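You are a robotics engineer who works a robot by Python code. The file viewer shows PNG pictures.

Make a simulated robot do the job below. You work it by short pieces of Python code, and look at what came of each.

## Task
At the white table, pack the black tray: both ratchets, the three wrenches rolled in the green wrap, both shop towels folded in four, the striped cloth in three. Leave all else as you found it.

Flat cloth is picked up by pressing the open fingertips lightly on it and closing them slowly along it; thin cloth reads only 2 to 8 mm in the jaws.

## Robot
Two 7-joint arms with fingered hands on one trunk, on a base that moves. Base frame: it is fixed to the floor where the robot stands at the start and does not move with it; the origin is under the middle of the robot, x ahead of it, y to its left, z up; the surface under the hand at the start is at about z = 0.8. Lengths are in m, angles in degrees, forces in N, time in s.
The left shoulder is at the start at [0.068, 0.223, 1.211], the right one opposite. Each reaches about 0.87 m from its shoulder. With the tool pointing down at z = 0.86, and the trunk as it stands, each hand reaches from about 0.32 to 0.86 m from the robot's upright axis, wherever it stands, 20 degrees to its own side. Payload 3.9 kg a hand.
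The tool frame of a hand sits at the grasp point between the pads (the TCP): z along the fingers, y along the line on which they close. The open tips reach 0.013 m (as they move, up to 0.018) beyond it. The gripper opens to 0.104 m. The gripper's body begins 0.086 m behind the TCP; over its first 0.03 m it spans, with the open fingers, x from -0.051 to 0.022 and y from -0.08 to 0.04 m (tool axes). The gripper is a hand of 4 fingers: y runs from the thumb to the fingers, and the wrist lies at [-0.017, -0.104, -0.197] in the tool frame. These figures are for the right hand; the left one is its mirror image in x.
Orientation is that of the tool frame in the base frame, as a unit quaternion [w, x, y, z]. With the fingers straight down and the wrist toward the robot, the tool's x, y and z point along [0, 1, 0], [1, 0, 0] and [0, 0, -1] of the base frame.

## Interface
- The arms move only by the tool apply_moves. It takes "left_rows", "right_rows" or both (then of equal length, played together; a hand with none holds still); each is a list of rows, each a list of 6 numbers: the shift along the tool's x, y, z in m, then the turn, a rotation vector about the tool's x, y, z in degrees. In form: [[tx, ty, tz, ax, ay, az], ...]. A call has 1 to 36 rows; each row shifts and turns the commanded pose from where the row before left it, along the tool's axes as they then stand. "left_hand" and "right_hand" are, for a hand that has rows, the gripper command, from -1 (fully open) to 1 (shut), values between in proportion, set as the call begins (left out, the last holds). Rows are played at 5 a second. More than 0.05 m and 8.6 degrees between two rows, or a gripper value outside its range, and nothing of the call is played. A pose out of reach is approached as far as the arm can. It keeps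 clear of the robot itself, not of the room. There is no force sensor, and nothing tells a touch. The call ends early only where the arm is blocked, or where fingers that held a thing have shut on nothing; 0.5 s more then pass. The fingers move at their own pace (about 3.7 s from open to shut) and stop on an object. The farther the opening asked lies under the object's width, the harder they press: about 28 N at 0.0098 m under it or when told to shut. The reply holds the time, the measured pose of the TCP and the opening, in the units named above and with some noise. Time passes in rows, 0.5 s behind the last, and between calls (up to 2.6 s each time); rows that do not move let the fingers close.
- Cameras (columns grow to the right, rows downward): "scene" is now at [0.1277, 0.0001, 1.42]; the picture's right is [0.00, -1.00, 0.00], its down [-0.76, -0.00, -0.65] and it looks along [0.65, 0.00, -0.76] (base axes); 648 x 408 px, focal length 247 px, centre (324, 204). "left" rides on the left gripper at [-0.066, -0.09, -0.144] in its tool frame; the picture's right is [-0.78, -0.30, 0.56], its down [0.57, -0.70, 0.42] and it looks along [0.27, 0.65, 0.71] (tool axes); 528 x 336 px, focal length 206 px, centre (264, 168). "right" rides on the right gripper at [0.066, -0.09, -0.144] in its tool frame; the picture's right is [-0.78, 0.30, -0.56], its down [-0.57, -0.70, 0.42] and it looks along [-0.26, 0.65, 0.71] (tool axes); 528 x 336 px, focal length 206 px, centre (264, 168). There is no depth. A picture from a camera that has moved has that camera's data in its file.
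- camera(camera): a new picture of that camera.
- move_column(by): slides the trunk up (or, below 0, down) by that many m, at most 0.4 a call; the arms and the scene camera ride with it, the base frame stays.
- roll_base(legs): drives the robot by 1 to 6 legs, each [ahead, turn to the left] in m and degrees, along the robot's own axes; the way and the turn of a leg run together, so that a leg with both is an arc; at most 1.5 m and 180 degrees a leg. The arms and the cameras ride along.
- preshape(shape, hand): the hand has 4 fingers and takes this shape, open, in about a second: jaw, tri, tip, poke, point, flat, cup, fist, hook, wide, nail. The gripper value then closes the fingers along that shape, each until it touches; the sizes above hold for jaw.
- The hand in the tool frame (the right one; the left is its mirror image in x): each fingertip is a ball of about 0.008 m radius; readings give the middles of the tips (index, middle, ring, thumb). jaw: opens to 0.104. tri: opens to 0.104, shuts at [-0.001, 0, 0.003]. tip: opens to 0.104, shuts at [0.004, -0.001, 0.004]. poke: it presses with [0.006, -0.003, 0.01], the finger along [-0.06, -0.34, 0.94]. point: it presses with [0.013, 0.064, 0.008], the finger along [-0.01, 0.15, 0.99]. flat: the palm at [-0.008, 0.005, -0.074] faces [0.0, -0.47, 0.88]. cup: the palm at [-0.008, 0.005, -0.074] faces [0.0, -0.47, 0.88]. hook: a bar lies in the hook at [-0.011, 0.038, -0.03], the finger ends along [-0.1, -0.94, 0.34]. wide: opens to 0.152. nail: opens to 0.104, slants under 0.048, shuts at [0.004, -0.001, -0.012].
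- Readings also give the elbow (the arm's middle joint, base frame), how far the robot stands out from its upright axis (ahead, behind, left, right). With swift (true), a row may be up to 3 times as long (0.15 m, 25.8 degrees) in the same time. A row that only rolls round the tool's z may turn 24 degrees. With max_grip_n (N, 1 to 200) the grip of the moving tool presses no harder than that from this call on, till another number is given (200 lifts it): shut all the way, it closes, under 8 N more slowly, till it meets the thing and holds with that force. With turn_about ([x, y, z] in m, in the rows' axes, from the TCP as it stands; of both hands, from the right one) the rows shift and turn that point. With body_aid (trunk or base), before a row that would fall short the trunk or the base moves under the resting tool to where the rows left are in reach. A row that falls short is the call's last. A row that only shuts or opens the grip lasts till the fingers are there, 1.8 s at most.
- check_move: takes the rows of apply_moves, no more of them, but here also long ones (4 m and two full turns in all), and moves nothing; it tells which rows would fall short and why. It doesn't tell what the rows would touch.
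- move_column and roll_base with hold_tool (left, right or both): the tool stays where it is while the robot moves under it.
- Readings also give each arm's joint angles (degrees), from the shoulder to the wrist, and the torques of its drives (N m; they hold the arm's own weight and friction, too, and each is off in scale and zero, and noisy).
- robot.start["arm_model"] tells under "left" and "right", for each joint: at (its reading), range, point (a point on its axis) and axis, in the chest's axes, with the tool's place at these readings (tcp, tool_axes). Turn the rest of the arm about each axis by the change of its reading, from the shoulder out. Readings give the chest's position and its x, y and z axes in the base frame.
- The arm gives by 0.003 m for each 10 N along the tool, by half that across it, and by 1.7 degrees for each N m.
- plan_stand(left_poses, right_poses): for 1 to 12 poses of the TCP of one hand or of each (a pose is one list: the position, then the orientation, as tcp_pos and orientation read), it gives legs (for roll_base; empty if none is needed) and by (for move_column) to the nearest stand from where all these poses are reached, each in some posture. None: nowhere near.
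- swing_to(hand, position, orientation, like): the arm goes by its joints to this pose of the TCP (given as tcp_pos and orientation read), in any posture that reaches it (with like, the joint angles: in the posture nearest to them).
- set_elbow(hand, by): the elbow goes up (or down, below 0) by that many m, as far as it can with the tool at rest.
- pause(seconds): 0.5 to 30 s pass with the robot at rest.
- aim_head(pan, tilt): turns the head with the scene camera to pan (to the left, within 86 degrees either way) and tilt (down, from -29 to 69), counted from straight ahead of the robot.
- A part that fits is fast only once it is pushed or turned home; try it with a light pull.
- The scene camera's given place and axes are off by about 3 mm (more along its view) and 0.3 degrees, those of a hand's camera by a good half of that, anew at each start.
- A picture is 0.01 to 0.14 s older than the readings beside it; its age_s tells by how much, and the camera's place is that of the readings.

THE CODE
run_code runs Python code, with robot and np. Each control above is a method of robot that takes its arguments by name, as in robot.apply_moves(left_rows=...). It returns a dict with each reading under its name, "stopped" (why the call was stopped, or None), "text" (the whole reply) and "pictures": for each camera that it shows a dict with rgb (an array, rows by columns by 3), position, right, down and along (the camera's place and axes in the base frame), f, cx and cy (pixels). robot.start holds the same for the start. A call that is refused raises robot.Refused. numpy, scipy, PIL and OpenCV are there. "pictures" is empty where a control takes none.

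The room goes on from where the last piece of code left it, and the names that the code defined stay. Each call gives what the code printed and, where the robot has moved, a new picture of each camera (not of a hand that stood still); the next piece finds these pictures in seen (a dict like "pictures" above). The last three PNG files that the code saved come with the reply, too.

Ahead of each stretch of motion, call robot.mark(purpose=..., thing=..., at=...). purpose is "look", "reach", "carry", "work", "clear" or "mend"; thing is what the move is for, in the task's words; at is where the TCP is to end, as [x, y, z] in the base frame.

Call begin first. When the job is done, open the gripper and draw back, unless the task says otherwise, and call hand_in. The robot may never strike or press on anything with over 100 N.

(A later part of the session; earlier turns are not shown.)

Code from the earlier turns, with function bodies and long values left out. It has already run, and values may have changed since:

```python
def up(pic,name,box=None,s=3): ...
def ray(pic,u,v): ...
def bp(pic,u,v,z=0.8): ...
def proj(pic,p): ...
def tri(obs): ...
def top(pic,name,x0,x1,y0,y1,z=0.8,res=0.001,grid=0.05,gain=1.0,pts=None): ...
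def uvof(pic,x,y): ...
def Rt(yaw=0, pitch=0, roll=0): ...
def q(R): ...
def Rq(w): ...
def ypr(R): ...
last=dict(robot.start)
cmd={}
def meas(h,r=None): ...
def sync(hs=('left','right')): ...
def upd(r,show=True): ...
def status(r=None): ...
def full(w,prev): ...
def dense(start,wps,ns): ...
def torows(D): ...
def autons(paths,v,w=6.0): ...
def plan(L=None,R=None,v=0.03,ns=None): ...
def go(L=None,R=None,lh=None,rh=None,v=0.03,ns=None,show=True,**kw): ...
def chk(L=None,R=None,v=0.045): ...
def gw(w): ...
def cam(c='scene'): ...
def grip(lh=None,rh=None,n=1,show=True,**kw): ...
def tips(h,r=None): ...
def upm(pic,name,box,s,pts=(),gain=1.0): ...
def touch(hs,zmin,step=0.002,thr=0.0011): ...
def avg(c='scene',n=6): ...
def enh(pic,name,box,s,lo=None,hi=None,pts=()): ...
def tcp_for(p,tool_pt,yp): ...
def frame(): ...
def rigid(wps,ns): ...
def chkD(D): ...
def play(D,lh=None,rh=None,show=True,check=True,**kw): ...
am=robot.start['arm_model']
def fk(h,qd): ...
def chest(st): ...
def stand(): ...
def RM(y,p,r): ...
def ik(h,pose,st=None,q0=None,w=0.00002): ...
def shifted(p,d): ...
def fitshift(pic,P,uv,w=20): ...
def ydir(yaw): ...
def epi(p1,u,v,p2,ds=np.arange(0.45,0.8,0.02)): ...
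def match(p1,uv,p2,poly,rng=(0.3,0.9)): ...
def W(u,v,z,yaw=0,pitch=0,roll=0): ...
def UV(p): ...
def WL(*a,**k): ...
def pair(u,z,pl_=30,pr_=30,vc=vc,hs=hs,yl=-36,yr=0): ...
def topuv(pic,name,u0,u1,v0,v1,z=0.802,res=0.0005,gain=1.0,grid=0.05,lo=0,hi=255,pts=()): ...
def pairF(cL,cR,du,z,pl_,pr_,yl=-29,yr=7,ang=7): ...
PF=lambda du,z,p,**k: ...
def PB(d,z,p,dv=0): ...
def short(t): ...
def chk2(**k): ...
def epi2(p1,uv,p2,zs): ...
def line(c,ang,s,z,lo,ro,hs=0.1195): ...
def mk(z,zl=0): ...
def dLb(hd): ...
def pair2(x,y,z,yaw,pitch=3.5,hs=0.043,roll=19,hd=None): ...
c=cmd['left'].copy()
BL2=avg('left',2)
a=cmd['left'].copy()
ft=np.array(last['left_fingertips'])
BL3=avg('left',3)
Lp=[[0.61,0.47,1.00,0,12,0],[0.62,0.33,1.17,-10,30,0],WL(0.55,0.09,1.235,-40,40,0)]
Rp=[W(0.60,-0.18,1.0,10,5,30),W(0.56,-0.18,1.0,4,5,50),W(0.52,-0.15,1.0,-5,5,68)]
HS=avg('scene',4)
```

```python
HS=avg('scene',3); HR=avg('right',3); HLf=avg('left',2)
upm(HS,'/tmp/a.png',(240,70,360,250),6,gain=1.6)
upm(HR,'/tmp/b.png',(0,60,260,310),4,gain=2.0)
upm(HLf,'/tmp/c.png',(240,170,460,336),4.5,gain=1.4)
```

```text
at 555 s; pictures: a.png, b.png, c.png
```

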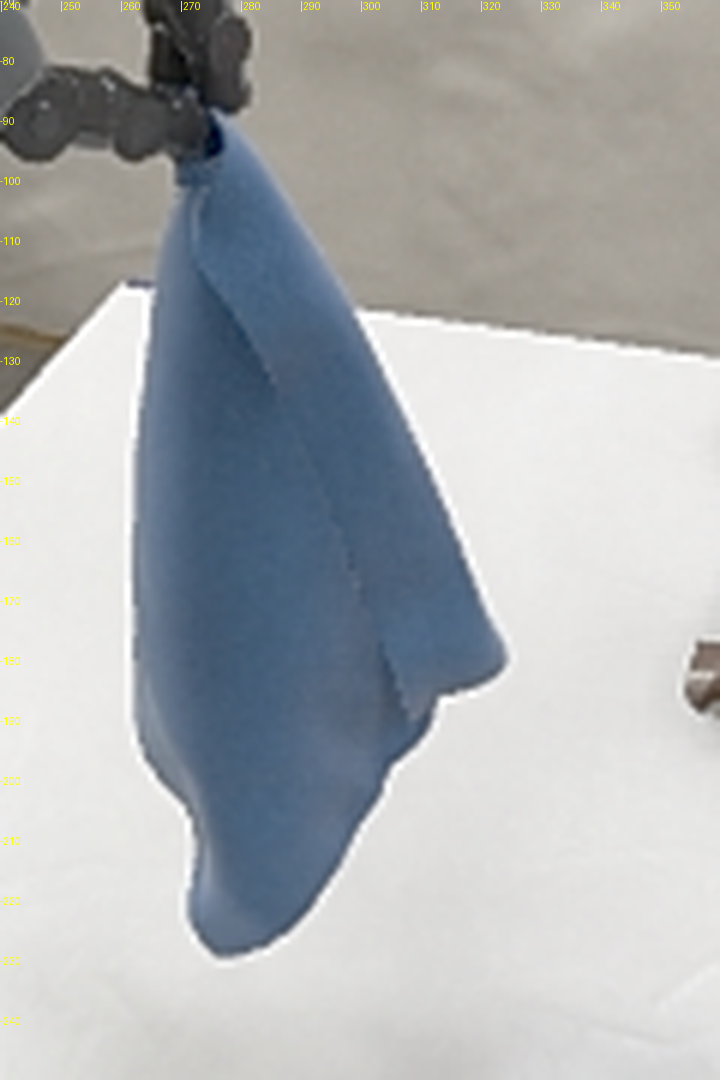

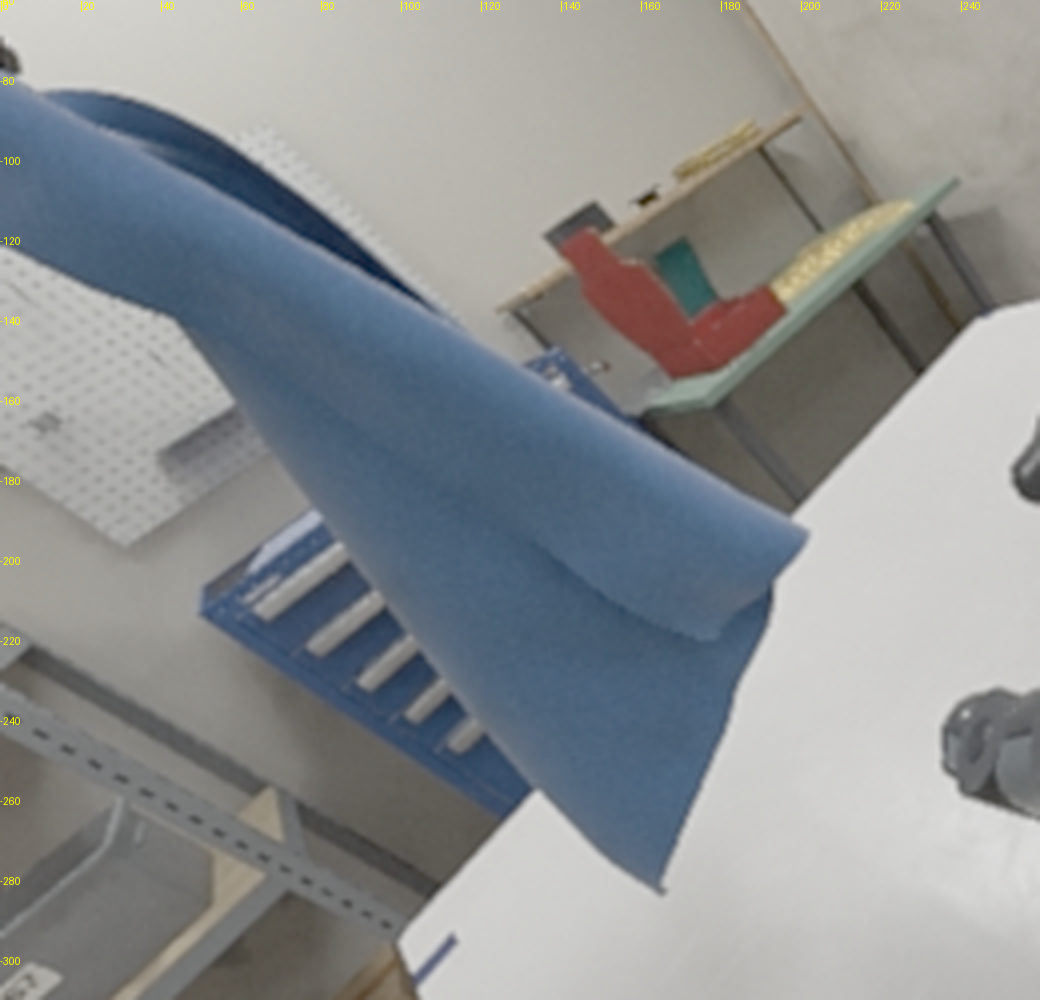

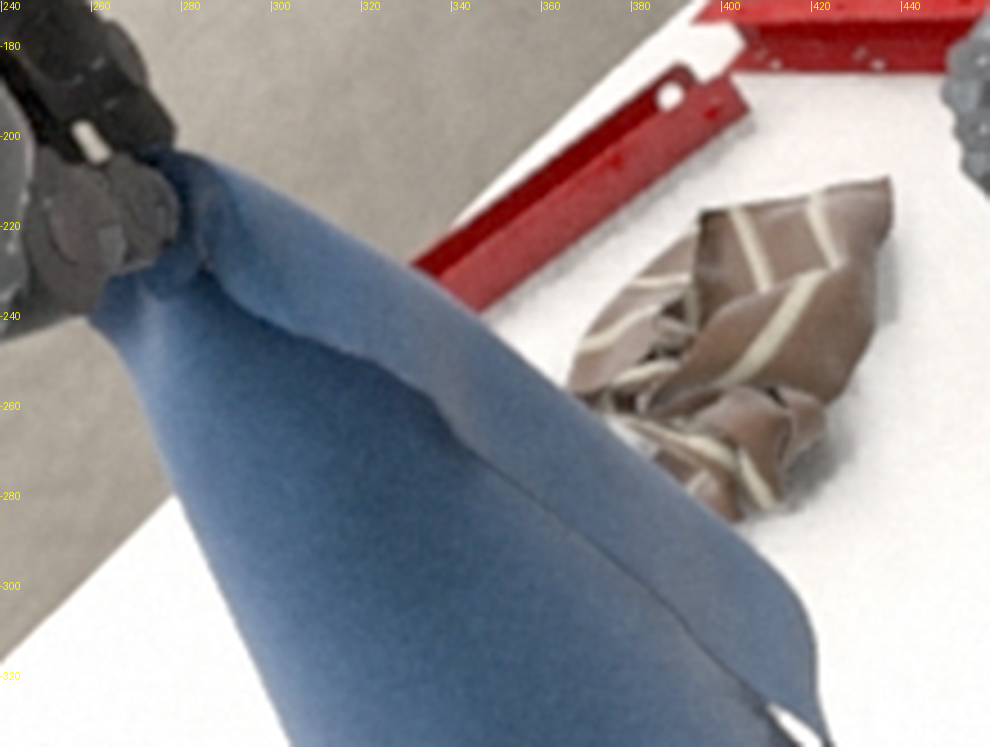

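```python
enh(HS,'/tmp/a.png',(280,150,335,215),15,lo=30,hi=130)
enh(HR,'/tmp/b.png',(110,160,220,260),9,lo=10,hi=90)
for n,a,b in [('C',(308.5,190),(178,219.5)),('fold',(324,179),(202,193)),('bottom',(277,229),(166,283))]:
    p_,e_=tri([(HS,*a),(HR,*b)]); print(n,np.round(p_,3),np.round(UV(p_),3),e_)
edgeR=[(178,219.5),(165,217),(150,208),(135,196),(110,182),(80,162),(60,147),(42,138),(0,121)]
for uv in [(306,184),(302,174),(298,162),(292,148),(285,133),(278,121),(272.5,111)]:
    p_,e_=match(HS,uv,HR,edgeR); print(uv,np.round(UV(p_),3),e_)
print(UV(meas('left')))
```

```text
C [0.634 0.151 0.967] [0.561 0.039 0.967] [array([-0., -0.]), array([-0.,  0.])]
fold [0.677 0.121 0.977] [ 0.595 -0.001  0.977] [array([ 0.2, -1.2]), array([0., 2.])]
bottom [0.559 0.22  0.872] [0.508 0.126 0.872] [array([-0. , -0.1]), array([-0.,  0.])]
(306, 184) [0.55  0.043 0.999] 0.2
(302, 174) [0.55  0.051 1.031] 0.3
(298, 162) [0.544 0.056 1.072] 0.1
(292, 148) [0.543 0.065 1.11 ] 0.1
(285, 133) [0.541 0.075 1.147] 0.3
(278, 121) [0.53  0.083 1.178] 0.5
(272.5, 111) [0.542 0.092 1.191] 10.6
[0.5603 0.0931 1.2395]
at 555 s; pictures: a.png, b.png
```

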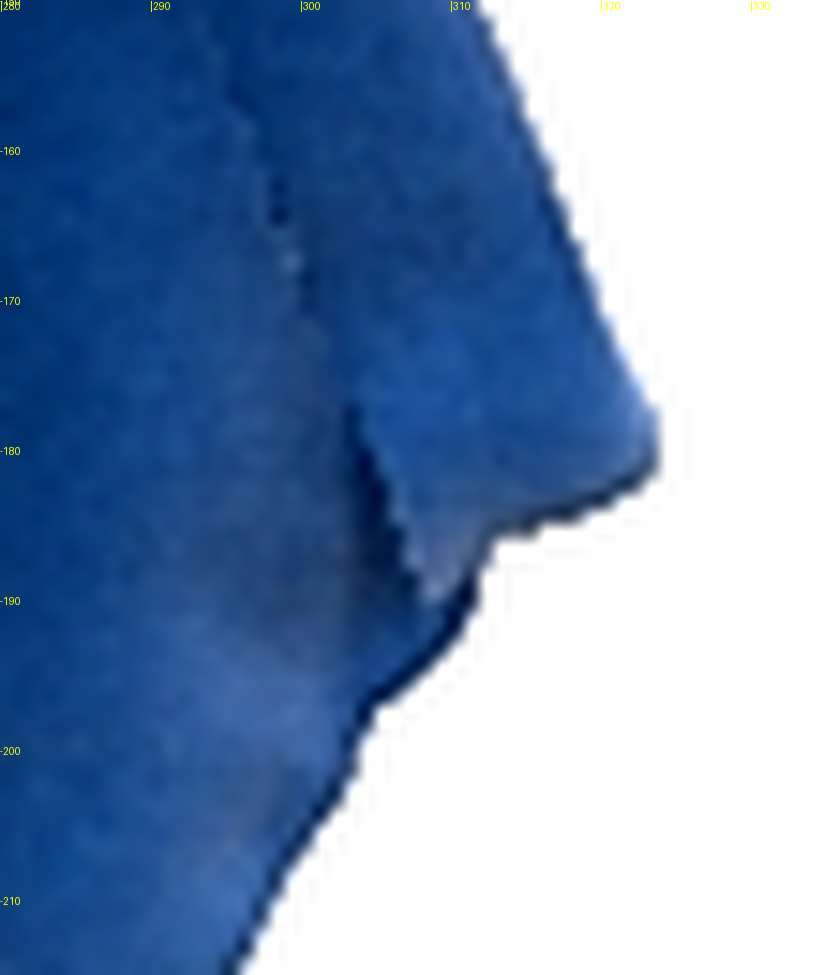

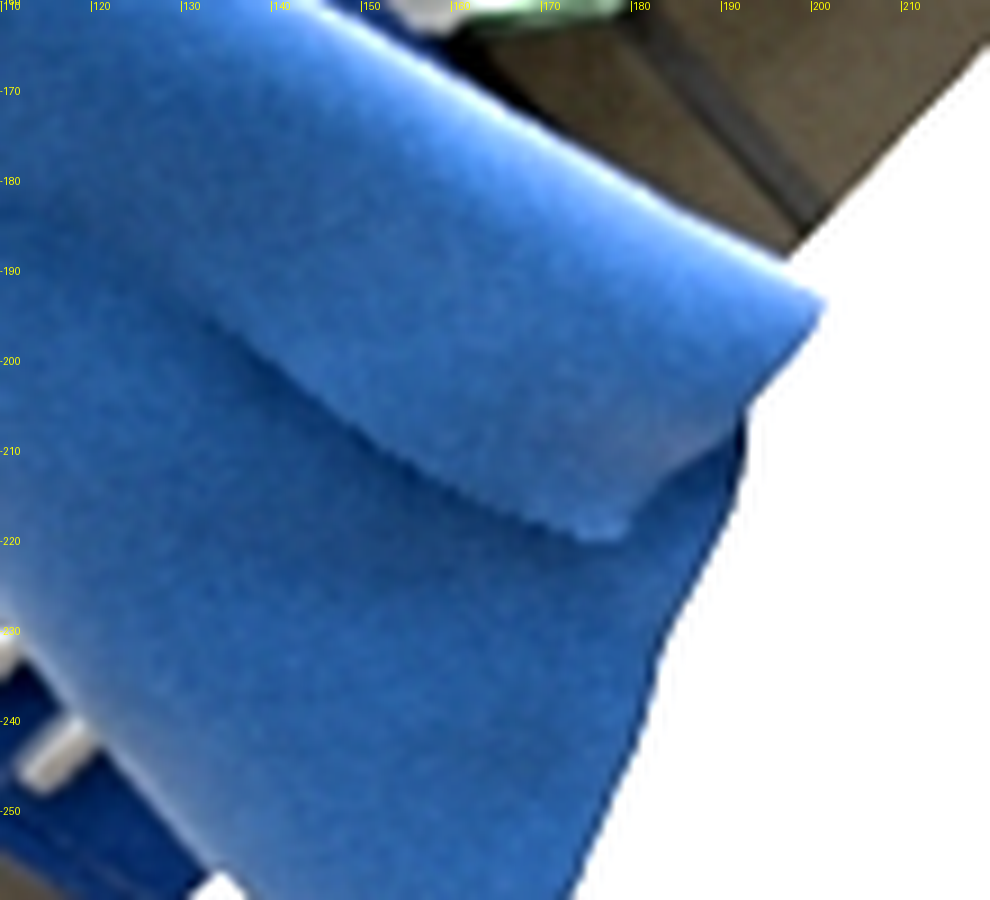

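```python
Lp=[WL(0.55,0.09,1.235,-88,40,0)]
print(chk2(L=Lp))
robot.mark(purpose='work',thing='blue shop towel, turn its free corner to the right hand',at=Lp[-1][:3])
r=go(L=Lp,ns=[10])
```

```text
every row is in reach
left pos [0.6183 0.2026 1.24  ] ypr [-72.6  40.2   0.2] err mm [-0.3  0.9  0. ] w 0.0022 tri q [61, 68, -29, 94, 146, -64, -51]
right pos [ 0.6453 -0.0428  1.0003] ypr [10.9  4.9 68. ] err mm [-0.4 -0.3  0.3] w 0.0442 tri q [15, 88, -36, 129, 125, 1, 23]
t 557.8 base [0.1045, -0.0388, 15.7] chest z 1.2086
at 558 s; pictures: scene, left
```

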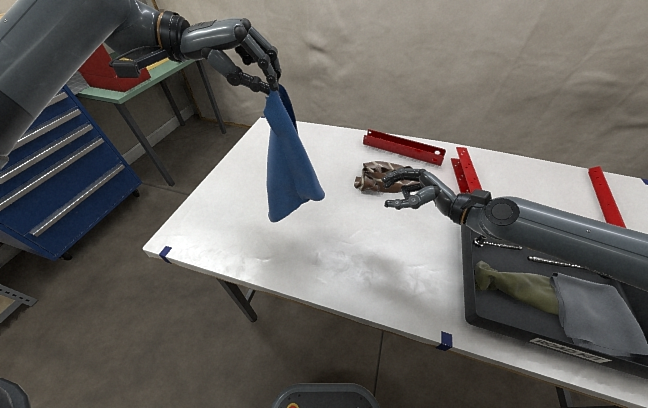

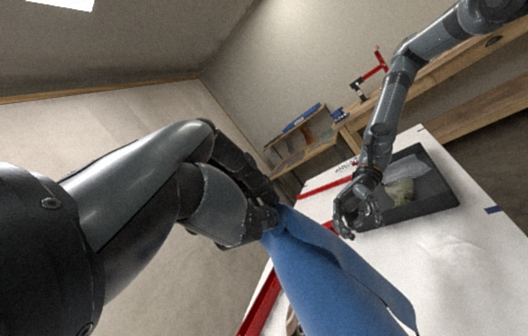

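```python
HS2=avg('scene',3); HR2=avg('right',3); HL2=avg('left',2)
upm(HS2,'/tmp/a.png',(230,70,350,250),6,gain=1.6)
upm(HR2,'/tmp/b.png',(0,60,260,310),4,gain=2.0)
upm(HL2,'/tmp/c.png',(240,170,460,336),4.5,gain=1.4)
```

```text
at 559 s; pictures: a.png, b.png, c.png
```

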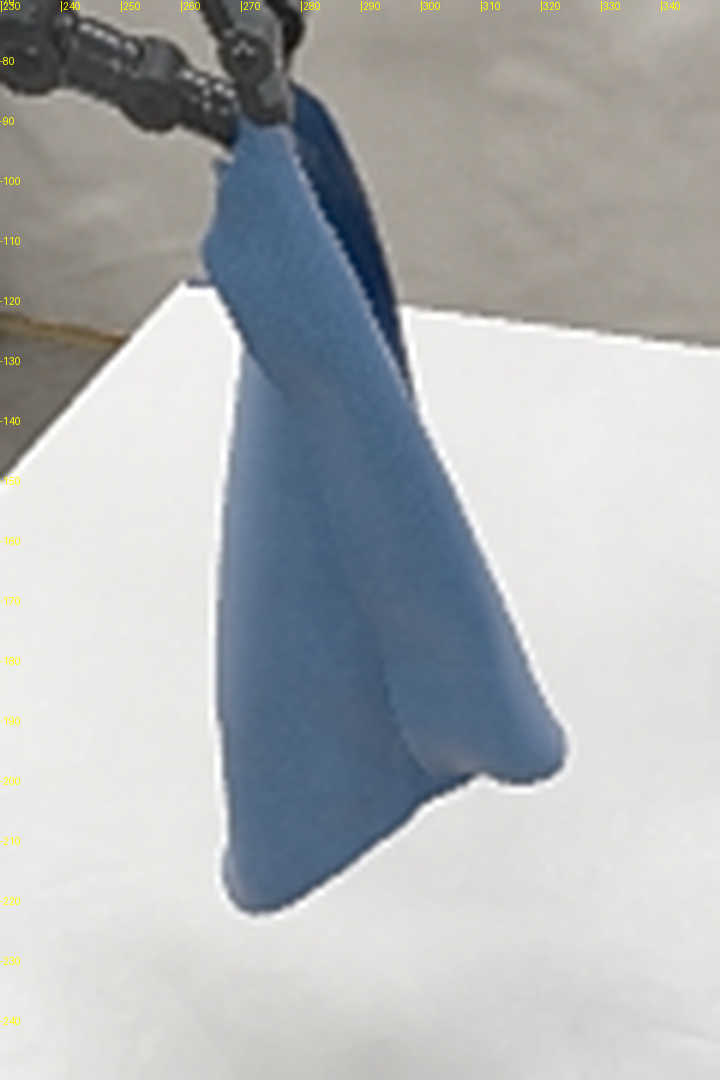

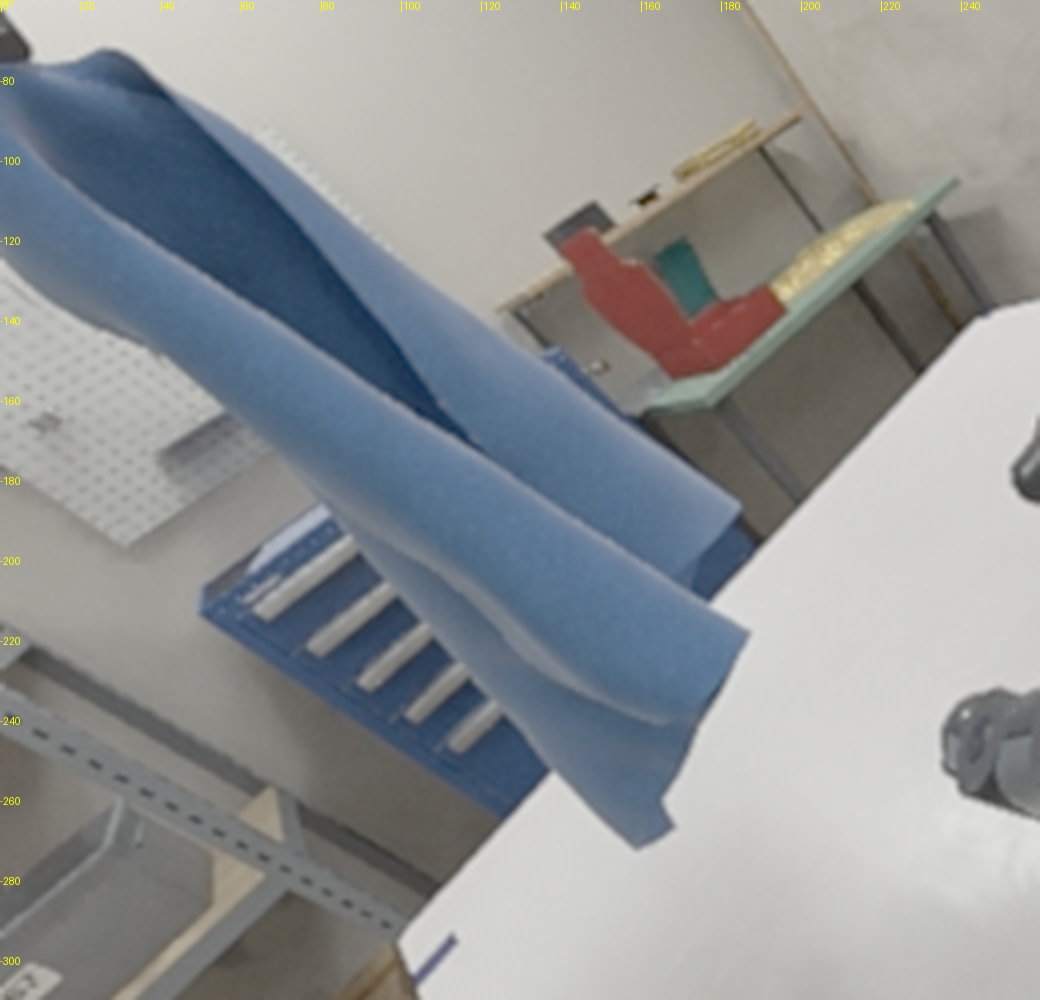

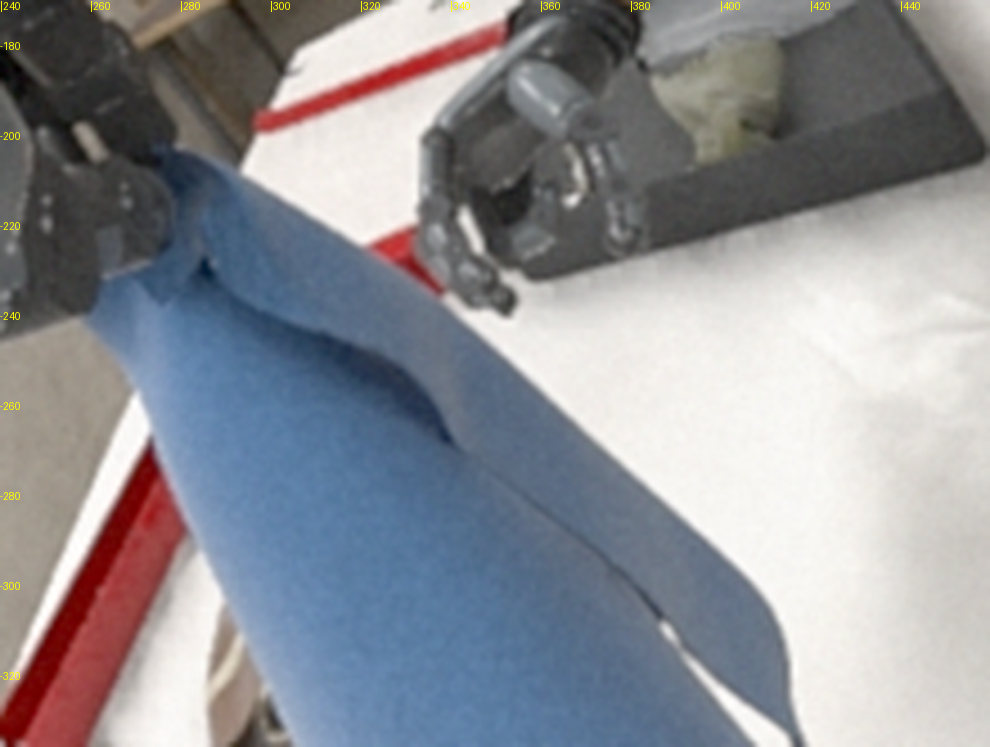

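```python
Lp=[WL(0.56,0.12,1.235,12,35,0)]
Rp=[W(0.53,-0.04,0.99,-42,0,75)]
print(chk2(L=Lp,R=Rp))
print(chk2(R=Rp+[W(0.625,0.095,0.985,-47,0,75)]))
print(ik('left',Lp[-1],q0=last['left_joint angles']), ik('right',Rp[-1],q0=last['right_joint angles']), ik('right',W(0.625,0.095,0.985,-47,0,75),q0=last['right_joint angles']))
print(am['left']['range'],am['right']['range'])
for n,a,b in [('C',(303.5,199.5),(168,240.5)),('fold',(323,197),(187,218))]:
    p_,e_=tri([(HS2,*a),(HR2,*b)]); print(n,np.round(UV(p_),3),e_)
enh(HS2,'/tmp/a.png',(275,160,335,225),15,lo=40,hi=130)
```

```text
every row is in reach
every row is in reach
([62, 54, -43, 132, 17, -104, 74], 0.0, [0.3, 0.43, 1.17]) ([27, 56, -50, 134, 162, 63, -22], 0.0, [0.42, -0.41, 1.06]) ([39, 22, -52, 103, 156, 68, -30], 0.0, [0.45, -0.24, 1.01])
[[-66.0, 170.0], [-23.0, 147.0], [-147.0, 147.0], [2.0, 144.0], [-164.0, 164.0], [-115.0, 115.0], [-172.0, 172.0]] [[-66.0, 170.0], [-23.0, 147.0], [-147.0, 147.0], [2.0, 144.0], [-164.0, 164.0], [-115.0, 115.0], [-172.0, 172.0]]
C [0.535 0.051 0.956] [array([0. , 0.9]), array([-0.1, -1.6])]
fold [0.546 0.002 0.969] [array([ 0.2, -3.5]), array([-0. ,  6.4])]
at 559 s; pictures: scene, a.png
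```

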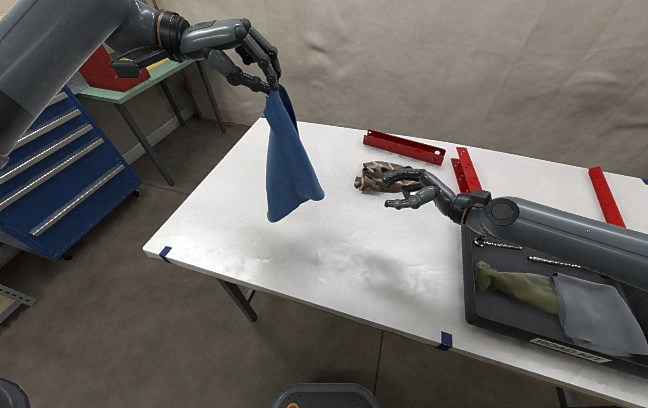

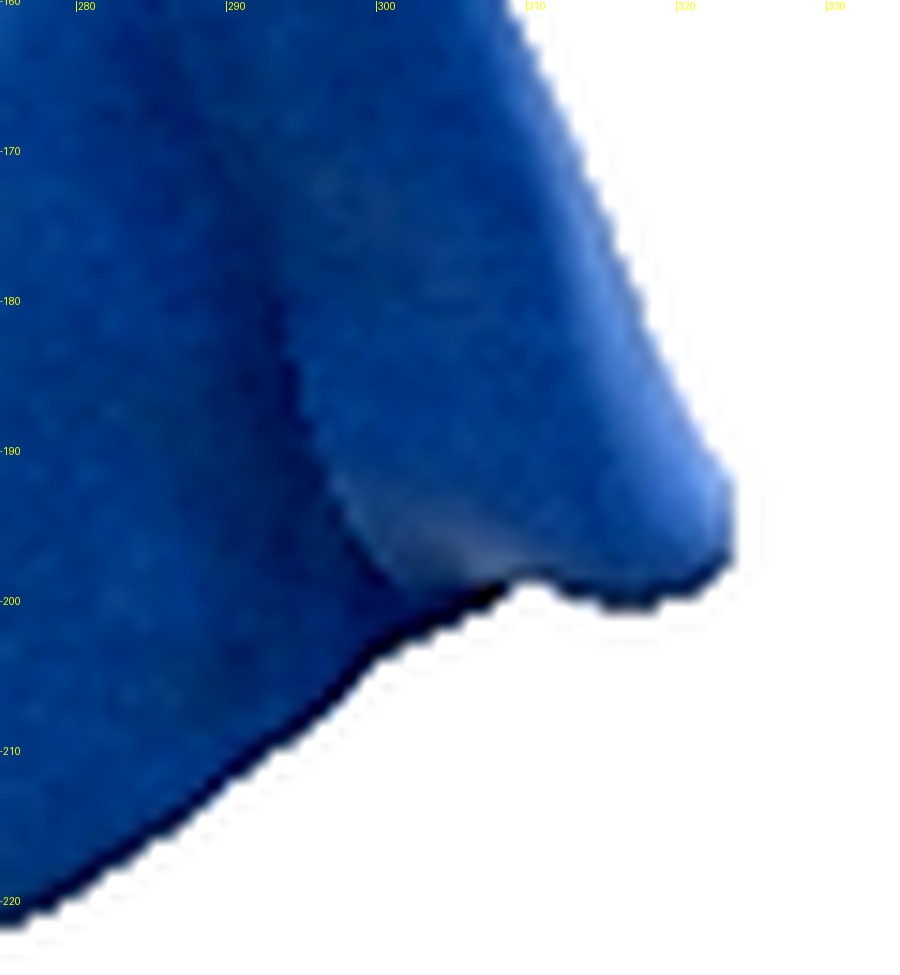

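```python
for P in [W(0.52,-0.15,1.0,-5,5,68),W(0.53,-0.04,0.99,-42,0,75),W(0.625,0.095,0.985,-47,0,75),W(0.625,0.095,0.985,-47,15,60),W(0.58,-0.12,1.1,0,30,0)]:
    print([round(x,2) for x in P])
    for q0 in ([10,20,0,110,60,-40,20],[20,40,-20,110,90,-10,30],[20,0,20,110,0,-60,90]):
        print('   ',ik('right',P,q0=q0))
```

```text
[np.float64(0.65), np.float64(-0.04), 1.0, 10.7, 5, 68]
    ([-7, 22, 3, 129, 67, -54, 36], 0.0, [0.25, -0.35, 0.94])
    ([-7, 56, -10, 129, 76, -25, 49], 0.0, [0.29, -0.46, 1.04])
    ([-3, 0, 11, 128, 59, -73, 27], 0.0, [0.25, -0.24, 0.92])
[np.float64(0.63), np.float64(0.07), 0.99, -26.3, 0, 75]
    ([-28, -23, -32, 124, -19, -29, 68], 0.1, [0.11, -0.13, 0.96])
    ([-28, -23, -32, 124, -19, -29, 68], 0.1, [0.11, -0.13, 0.96])
    ([-21, -9, -32, 122, -31, -30, 94], 0.0, [0.14, -0.2, 0.93])
[np.float64(0.68), np.float64(0.22), 0.98, -31.3, 0, 75]
    ([9, -11, -36, 87, -61, -41, 139], 0.1, [0.28, -0.15, 0.94])
    ([17, 0, -44, 88, -54, -50, 147], 0.1, [0.33, -0.18, 0.94])
    ([10, -11, -36, 87, -61, -41, 139], 0.0, [0.28, -0.15, 0.94])
[np.float64(0.68), np.float64(0.22), 0.98, -31.3, 15, 60]
    ([19, -4, -44, 87, -56, -58, 126], 0.0, [0.33, -0.16, 0.94])
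    ([27, 5, -53, 88, -46, -66, 134], 0.0, [0.38, -0.18, 0.96])
    ([17, -7, -42, 86, -59, -56, 124], 0.0, [0.31, -0.15, 0.94])
[np.float64(0.7), np.float64(0.0), 1.1, 15.7, 30, 0]
    ([23, 21, -27, 129, -10, -84, 39], 0.0, [0.4, -0.27, 0.97])
    ([32, 45, -37, 132, 2, -83, 61], 0.0, [0.44, -0.36, 1.05])
    ([25, 25, -29, 130, -8, -85, 43], 0.0, [0.41, -0.29, 0.98])
at 559 s; pictures: none, as the robot has not moved
```

```python
def simswing(h,q1,n=8):
    q0=np.array(last[h+'_joint angles'],float); c,Rc=chest(stand())
    for s in np.linspace(0,1,n):
        q=q0+(np.array(q1)-q0)*s; p_,R_,pts=fk(h,q); P=Rc@p_+c; R2=Rc@R_
        camp=P+R2@np.array([0.066 if h=='right' else -0.066,-0.09,-0.144])
        print(np.round(UV(P),3),'z-axis',np.round(R2[:,2],2),'cam',np.round(UV(camp),2),'wrist',np.round(UV(Rc@pts[5]+c),2),'elbow',np.round(UV(Rc@pts[3]+c),2))
Ppre=W(0.55,-0.01,0.995,-42,0,75)
for q0 in ([27,45,-50,134,-18,-63,150],[20,30,-45,120,-25,-55,145]):
    s=ik('right',Ppre,q0=q0); print(s)
simswing('right',s[0])
```

```text
([19, 41, -59, 118, -40, -58, 163], 0.0, [0.38, -0.36, 0.99])
([10, 32, -50, 118, -42, -52, 152], 0.0, [0.33, -0.34, 0.96])
[ 0.521 -0.15   0.999] z-axis [-0.15  0.92 -0.37] cam [ 0.41 -0.25  1.11] wrist [ 0.4  -0.33  1.05] elbow [ 0.13 -0.51  1.19]
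[ 0.51  -0.122  0.973] z-axis [-0.27  0.88 -0.38] cam [ 0.42 -0.23  1.09] wrist [ 0.41 -0.31  1.03] elbow [ 0.14 -0.5   1.15]
[ 0.505 -0.097  0.945] z-axis [-0.33  0.84 -0.43] cam [ 0.43 -0.2   1.07] wrist [ 0.42 -0.29  1.02] elbow [ 0.14 -0.49  1.11]
[ 0.508 -0.076  0.922] z-axis [-0.31  0.82 -0.49] cam [ 0.44 -0.17  1.06] wrist [ 0.42 -0.26  1.02] elbow [ 0.14 -0.47  1.07]
[ 0.52  -0.056  0.911] z-axis [-0.21  0.82 -0.53] cam [ 0.44 -0.13  1.06] wrist [ 0.41 -0.22  1.02] elbow [ 0.15 -0.45  1.04]
[ 0.537 -0.039  0.918] z-axis [-0.03  0.84 -0.53] cam [ 0.44 -0.1   1.06] wrist [ 0.39 -0.18  1.02] elbow [ 0.15 -0.42  1.01]
[ 0.551 -0.023  0.949] z-axis [ 0.2   0.87 -0.45] cam [ 0.43 -0.07  1.08] wrist [ 0.37 -0.13  1.03] elbow [ 0.14 -0.39  0.98]
[ 0.552 -0.011  1.004] z-axis [ 0.43  0.87 -0.25] cam [ 0.4  -0.04  1.1 ] wrist [ 0.34 -0.09  1.03] elbow [ 0.14 -0.35  0.96]
at 559 s; pictures: none, as the robot has not moved
```

```python
Lp=[WL(0.57,0.11,1.24,12,35,0)]
robot.mark(purpose='work',thing='blue shop towel, turn its free corner to the right hand',at=Lp[-1][:3])
r=go(L=Lp,ns=[17])
```

```text
left pos [0.6325 0.2276 1.2445] ypr [27.9 35.2 -0.2] err mm [ 0.   1.3 -0.5] w 0.002 tri q [78, 66, -60, 132, 28, -97, 88]
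right pos [ 0.6452 -0.0427  1.0003] ypr [10.9  4.9 68. ] err mm [-0.5 -0.2  0.3] w 0.0442 tri q [15, 87, -36, 128, 125, 1, 23]
t 562.6 base [0.1045, -0.0388, 15.7] chest z 1.2103
at 563 s; pictures: scene, left
```

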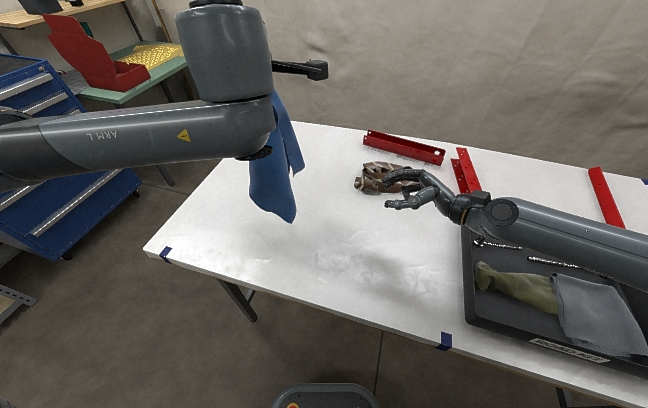

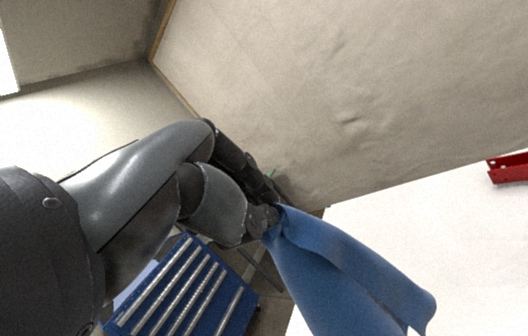

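```python
HS3=avg('scene',4); HR3=avg('right',4); HL3=avg('left',2)
upm(HS3,'/tmp/a.png',(230,70,350,250),6,gain=1.6)
upm(HR3,'/tmp/b.png',(0,60,260,310),4,gain=2.0)
upm(HL3,'/tmp/c.png',(240,170,460,336),4.5,gain=1.4)
```

```text
at 564 s; pictures: a.png, b.png, c.png
```

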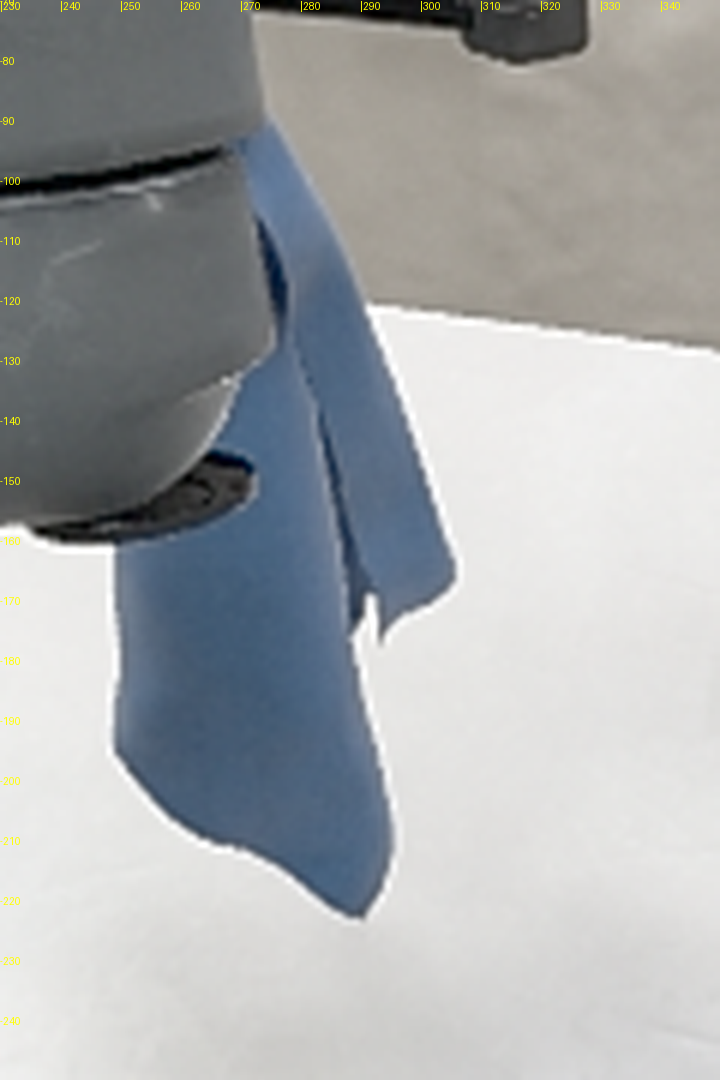

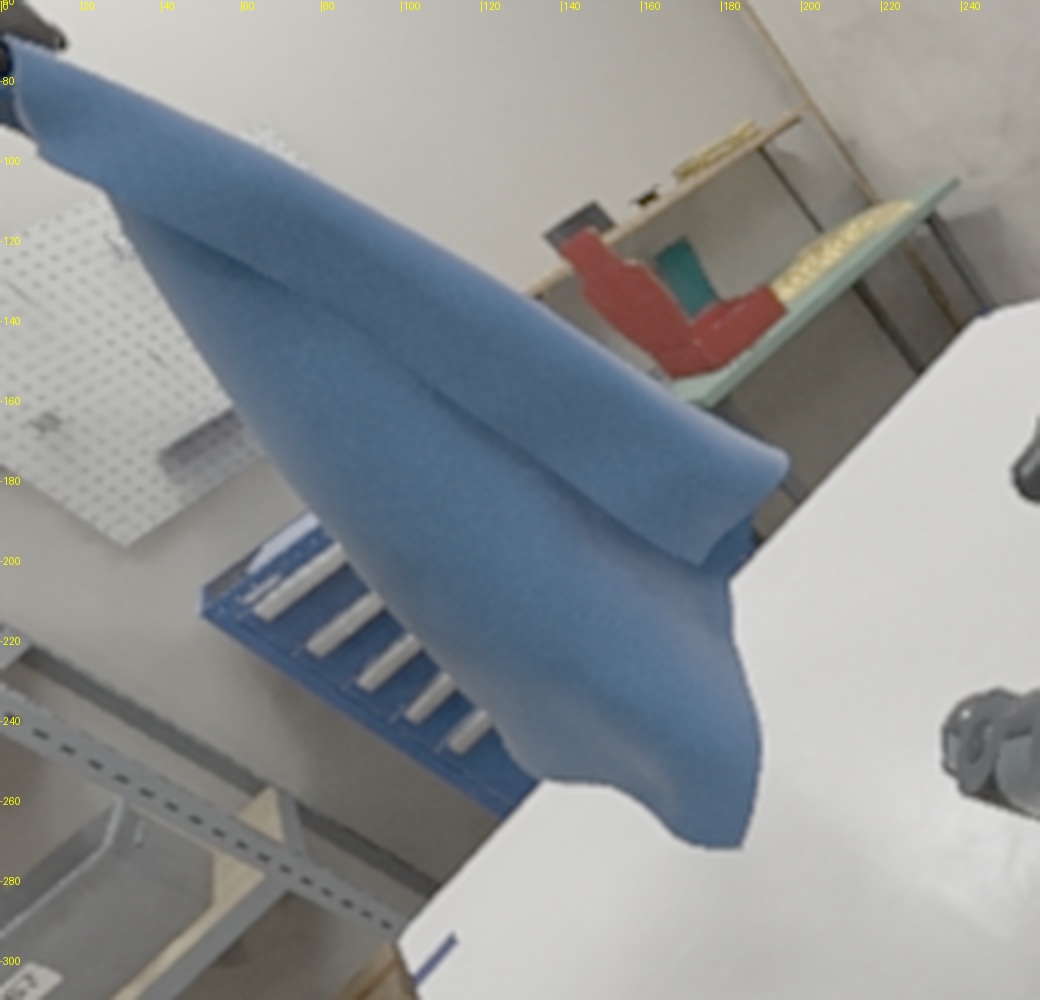

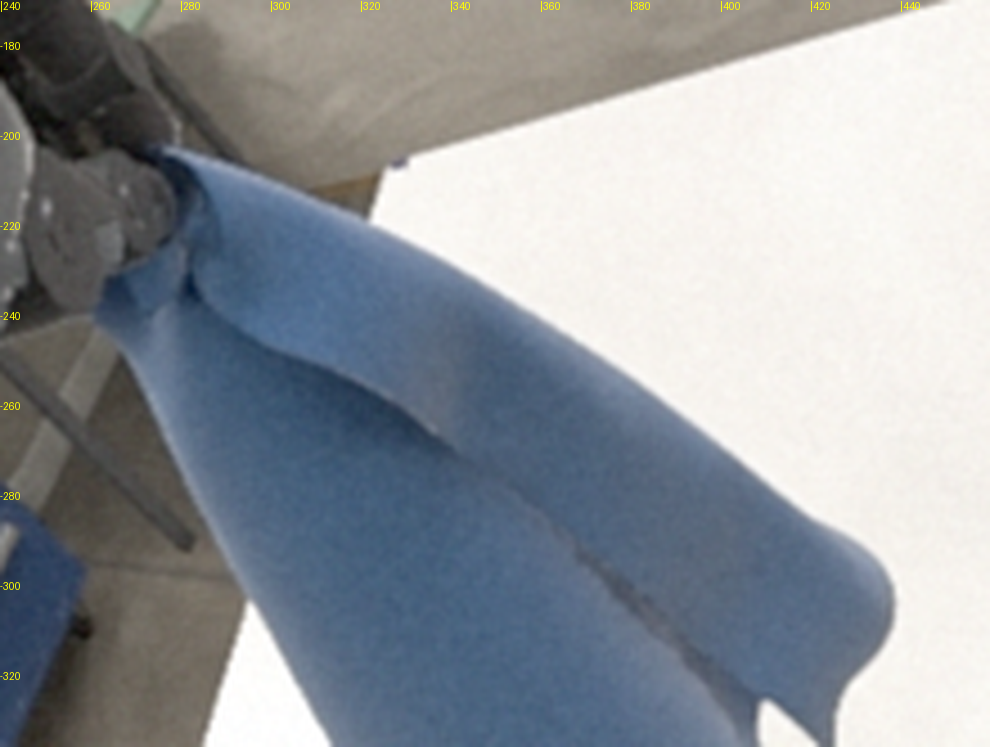

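```python
enh(HS3,'/tmp/a.png',(270,140,320,195),17,lo=30,hi=200)
enh(HR3,'/tmp/b.png',(130,150,215,230),11,lo=10,hi=90)
for n,a,b in [('C',(293.3,177),(174,201)),('fold',(305.5,165),(196.5,174.5)),('E',(290,223),(185,271))]:
    p_,e_=tri([(HS3,*a),(HR3,*b)]); print(n,np.round(UV(p_),3),e_)
edgeR=[(174,201),(160,194),(150,187),(130,172),(110,157),(85,138),(60,126),(30,110)]
for uv in [(292.3,170),(290,164),(287.5,155),(284,143),(280,130)]:
    p_,e_=match(HS3,uv,HR3,edgeR); print('edge',uv,np.round(UV(p_),3),e_)
lowR=[(174,201),(179,195),(187,189),(192,183),(197,177)]
for uv in [(295,173),(299,171.3),(303,169)]:
    p_,e_=match(HS3,uv,HR3,lowR); print('low',uv,np.round(UV(p_),3),e_)
bodyR=[(187,189),(188,197),(182,205),(183,218),(188,232),(190,248),(185,271)]
for uv in [(291,169),(290,173),(288.3,176),(290,186),(293,197),(295.5,209)]:
    p_,e_=match(HS3,uv,HR3,bodyR); print('body',uv,np.round(UV(p_),3),e_)
```

```text
C [0.602 0.08  0.974] [array([-0. ,  0.1]), array([-0. , -0.2])]
fold [0.649 0.049 0.981] [array([ 0.3, -1.7]), array([-0. ,  2.5])]
E [0.53  0.093 0.871] [array([-0. , -0.3]), array([0. , 0.4])]
edge (292.3, 170) [0.591 0.079 1.009] 0.2
edge (290, 164) [0.59  0.082 1.028] 0.2
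edge (287.5, 155) [0.587 0.085 1.058] 0.3
edge (284, 143) [0.584 0.088 1.093] 0.2
edge (280, 130) [0.583 0.092 1.127] 0.3
low (295, 173) [0.618 0.077 0.974] 0.2
low (299, 171.3) [0.623 0.066 0.976] 0.1
low (303, 169) [0.629 0.056 0.978] 0.1
body (291, 169) [0.645 0.091 0.964] 0.1
body (290, 173) [0.64  0.094 0.954] 0.1
body (288.3, 176) [0.634 0.099 0.949] 0.1
body (290, 186) [0.603 0.093 0.94 ] 0.2
body (293, 197) [0.582 0.085 0.918] 0.2
body (295.5, 209) [0.557 0.078 0.897] 0.3
at 564 s; pictures: a.png, b.png
```

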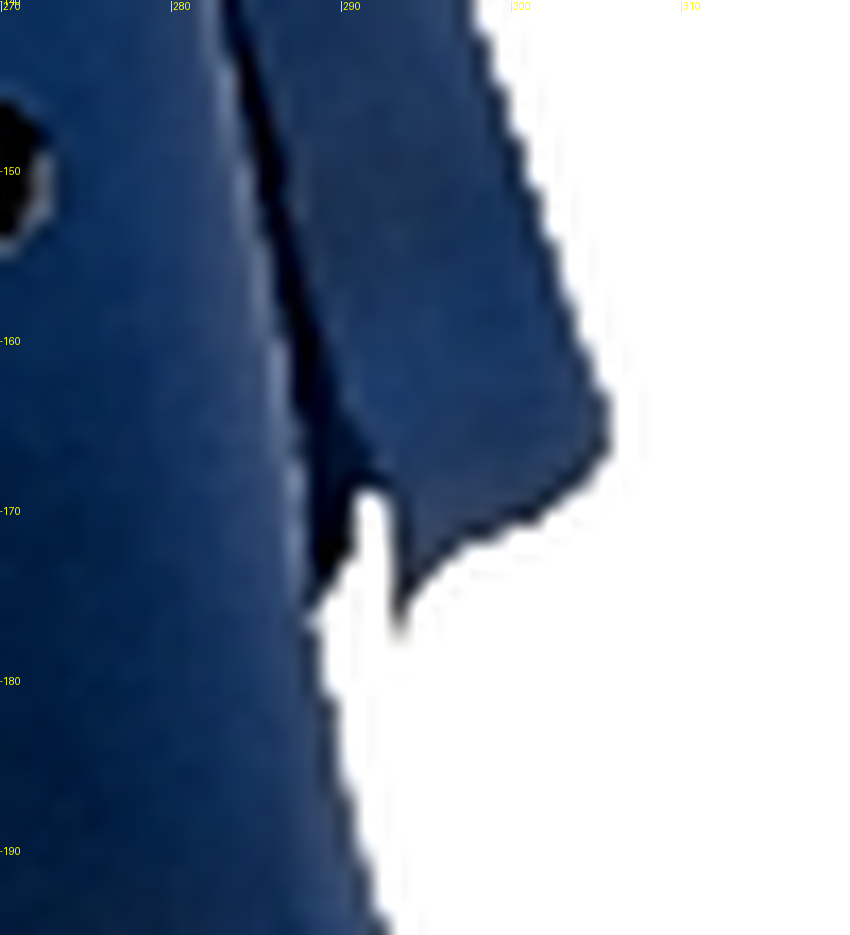

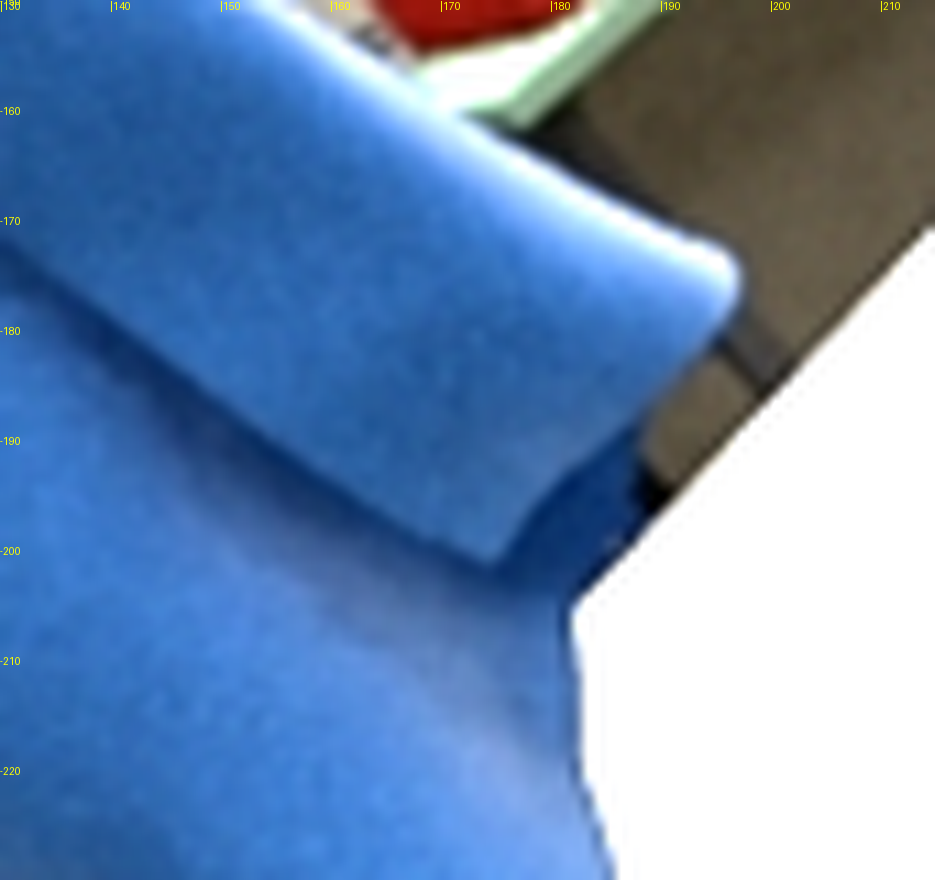

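```python
psi=-62
def hs_pose(thumb_uv,z,psi,op,roll=78):
    y=np.array([np.cos(np.radians(psi)),np.sin(np.radians(psi))])
    c=np.array(thumb_uv)+(op/2+0.008)*y
    return W(c[0],c[1],z,psi,0,roll)
Pg=hs_pose((0.607,0.088),0.992,psi,0.036); Ppre=hs_pose((0.53,0.035),0.995,psi,0.036)
for P in (Ppre,Pg):
    for q0 in ([27,35,-50,120,-30,-70,140],[35,25,-55,110,-30,-75,145]):
        s=ik('right',P,q0=q0); print(s)
s=ik('right',Ppre,q0=[27,35,-50,120,-30,-70,140]); simswing('right',s[0])
print(last['left_elbow'],UV(last['left_elbow']))
```

```text
([19, 21, -63, 108, -53, -81, 166], 0.0, [0.36, -0.27, 0.95])
([22, 23, -65, 108, -51, -84, 167], 0.0, [0.38, -0.28, 0.96])
([32, 11, -61, 88, -47, -77, 169], 0.0, [0.4, -0.2, 0.97])
([34, 13, -63, 88, -45, -79, 171], 0.0, [0.41, -0.21, 0.98])
[ 0.521 -0.149  1.   ] z-axis [-0.15  0.92 -0.37] cam [ 0.41 -0.25  1.11] wrist [ 0.4  -0.33  1.05] elbow [ 0.13 -0.51  1.19]
[ 0.504 -0.117  0.955] z-axis [-0.32  0.86 -0.4 ] cam [ 0.43 -0.23  1.08] wrist [ 0.41 -0.31  1.03] elbow [ 0.14 -0.5   1.14]
[ 0.496 -0.092  0.905] z-axis [-0.39  0.78 -0.49] cam [ 0.44 -0.19  1.05] wrist [ 0.42 -0.28  1.01] elbow [ 0.15 -0.48  1.1 ]
[ 0.501 -0.071  0.862] z-axis [-0.36  0.72 -0.59] cam [ 0.46 -0.14  1.02] wrist [ 0.43 -0.23  1.  ] elbow [ 0.16 -0.45  1.06]
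[ 0.52  -0.052  0.841] z-axis [-0.2   0.7  -0.69] cam [ 0.46 -0.09  1.01] wrist [ 0.42 -0.18  1.  ] elbow [ 0.17 -0.42  1.02]
[ 0.543 -0.031  0.854] z-axis [ 0.08  0.7  -0.71] cam [ 0.46 -0.04  1.02] wrist [ 0.4  -0.11  1.  ] elbow [ 0.18 -0.38  0.99]
[ 0.557 -0.007  0.907] z-axis [ 0.42  0.72 -0.56] cam [ 0.44 -0.    1.05] wrist [ 0.36 -0.05  1.01] elbow [ 0.18 -0.34  0.97]
[0.539 0.015 0.997] z-axis [ 0.7   0.69 -0.2 ] cam [0.38 0.03 1.09] wrist [0.32 0.01 1.02] elbow [ 0.18 -0.3   0.95]
[0.2791, 0.4441, 1.2588] [0.2988 0.4176 1.2588]
at 564 s; pictures: none, as the robot has not moved
```

```python
for psi,pit,rol in [(-60,0,66),(-60,8,66),(-55,0,70),(-55,10,70),(-60,15,70),(-50,0,72)]:
    P=hs_pose((0.607,0.088),0.992,psi,0.036,rol); P[4]=pit
    P0=hs_pose((0.53,0.035),1.0,psi,0.036,rol); P0[4]=pit
    print(psi,pit,rol,ik('right',P0,q0=[19,21,-55,108,-45,-70,140]),ik('right',P,q0=[28,11,-55,88,-45,-70,140]))
```

```text
-60 0 66 ([14, 13, -55, 112, -47, -81, 143], 0.0, [0.33, -0.25, 0.94]) ([26, 4, -51, 91, -44, -76, 147], 0.0, [0.37, -0.18, 0.96])
-60 8 66 ([16, 15, -58, 109, -52, -82, 143], 0.0, [0.34, -0.25, 0.94]) ([27, 5, -54, 88, -48, -77, 146], 0.0, [0.38, -0.18, 0.96])
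-55 0 70 ([13, 18, -55, 113, -47, -73, 147], 0.0, [0.33, -0.27, 0.94]) ([25, 8, -52, 93, -44, -69, 150], 0.0, [0.37, -0.2, 0.95])
-55 10 70 ([15, 20, -58, 110, -54, -73, 147], 0.0, [0.34, -0.28, 0.94]) ([27, 10, -55, 90, -50, -69, 150], 0.0, [0.38, -0.21, 0.96])
-60 15 70 ([17, 18, -60, 106, -59, -79, 147], 0.0, [0.35, -0.26, 0.94]) ([28, 8, -57, 86, -55, -75, 151], 0.0, [0.38, -0.19, 0.96])
-50 0 72 ([12, 22, -54, 114, -45, -66, 148], 0.0, [0.33, -0.29, 0.94]) ([24, 11, -52, 94, -43, -62, 151], 0.0, [0.37, -0.22, 0.95])
at 564 s; pictures: none, as the robot has not moved
```

```python
psi,rol=-58,68
Ppre=hs_pose((0.535,0.045),1.005,psi,0.044,rol)
s=ik('right',Ppre,q0=[19,25,-58,112,-42,-80,150]); print(s)
qq=Rt(*Ppre[3:]).as_quat(); quat=[float(qq[3]),float(qq[0]),float(qq[1]),float(qq[2])]
robot.mark(purpose='reach',thing='blue shop towel, second corner',at=[float(x) for x in Ppre[:3]])
try:
    r=robot.swing_to(hand='right',position=[float(x) for x in Ppre[:3]],orientation=quat,like=s[0]); upd(r,False); sync(['right']); status(r); print(r['stopped'])
except robot.Refused as e: print('refused',e)
```

```text
([21, 19, -59, 112, -42, -83, 150], 0.0, [0.37, -0.26, 0.95])
left pos [0.6324 0.2278 1.2445] ypr [27.8 35.2 -0.1] err mm [-0.1  1.5 -0.5] w 0.0017 tri q [78, 66, -60, 132, 28, -97, 88]
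right pos [0.6297 0.1297 1.0047] ypr [-42.4  -0.   68.1] err mm [0. 0. 0.] w 0.0442 tri q [43, 33, -77, 115, -24, -94, 170]
t 567.9 base [0.1045, -0.0388, 15.7] chest z 1.2099
None
at 568 s; pictures: scene, right
```

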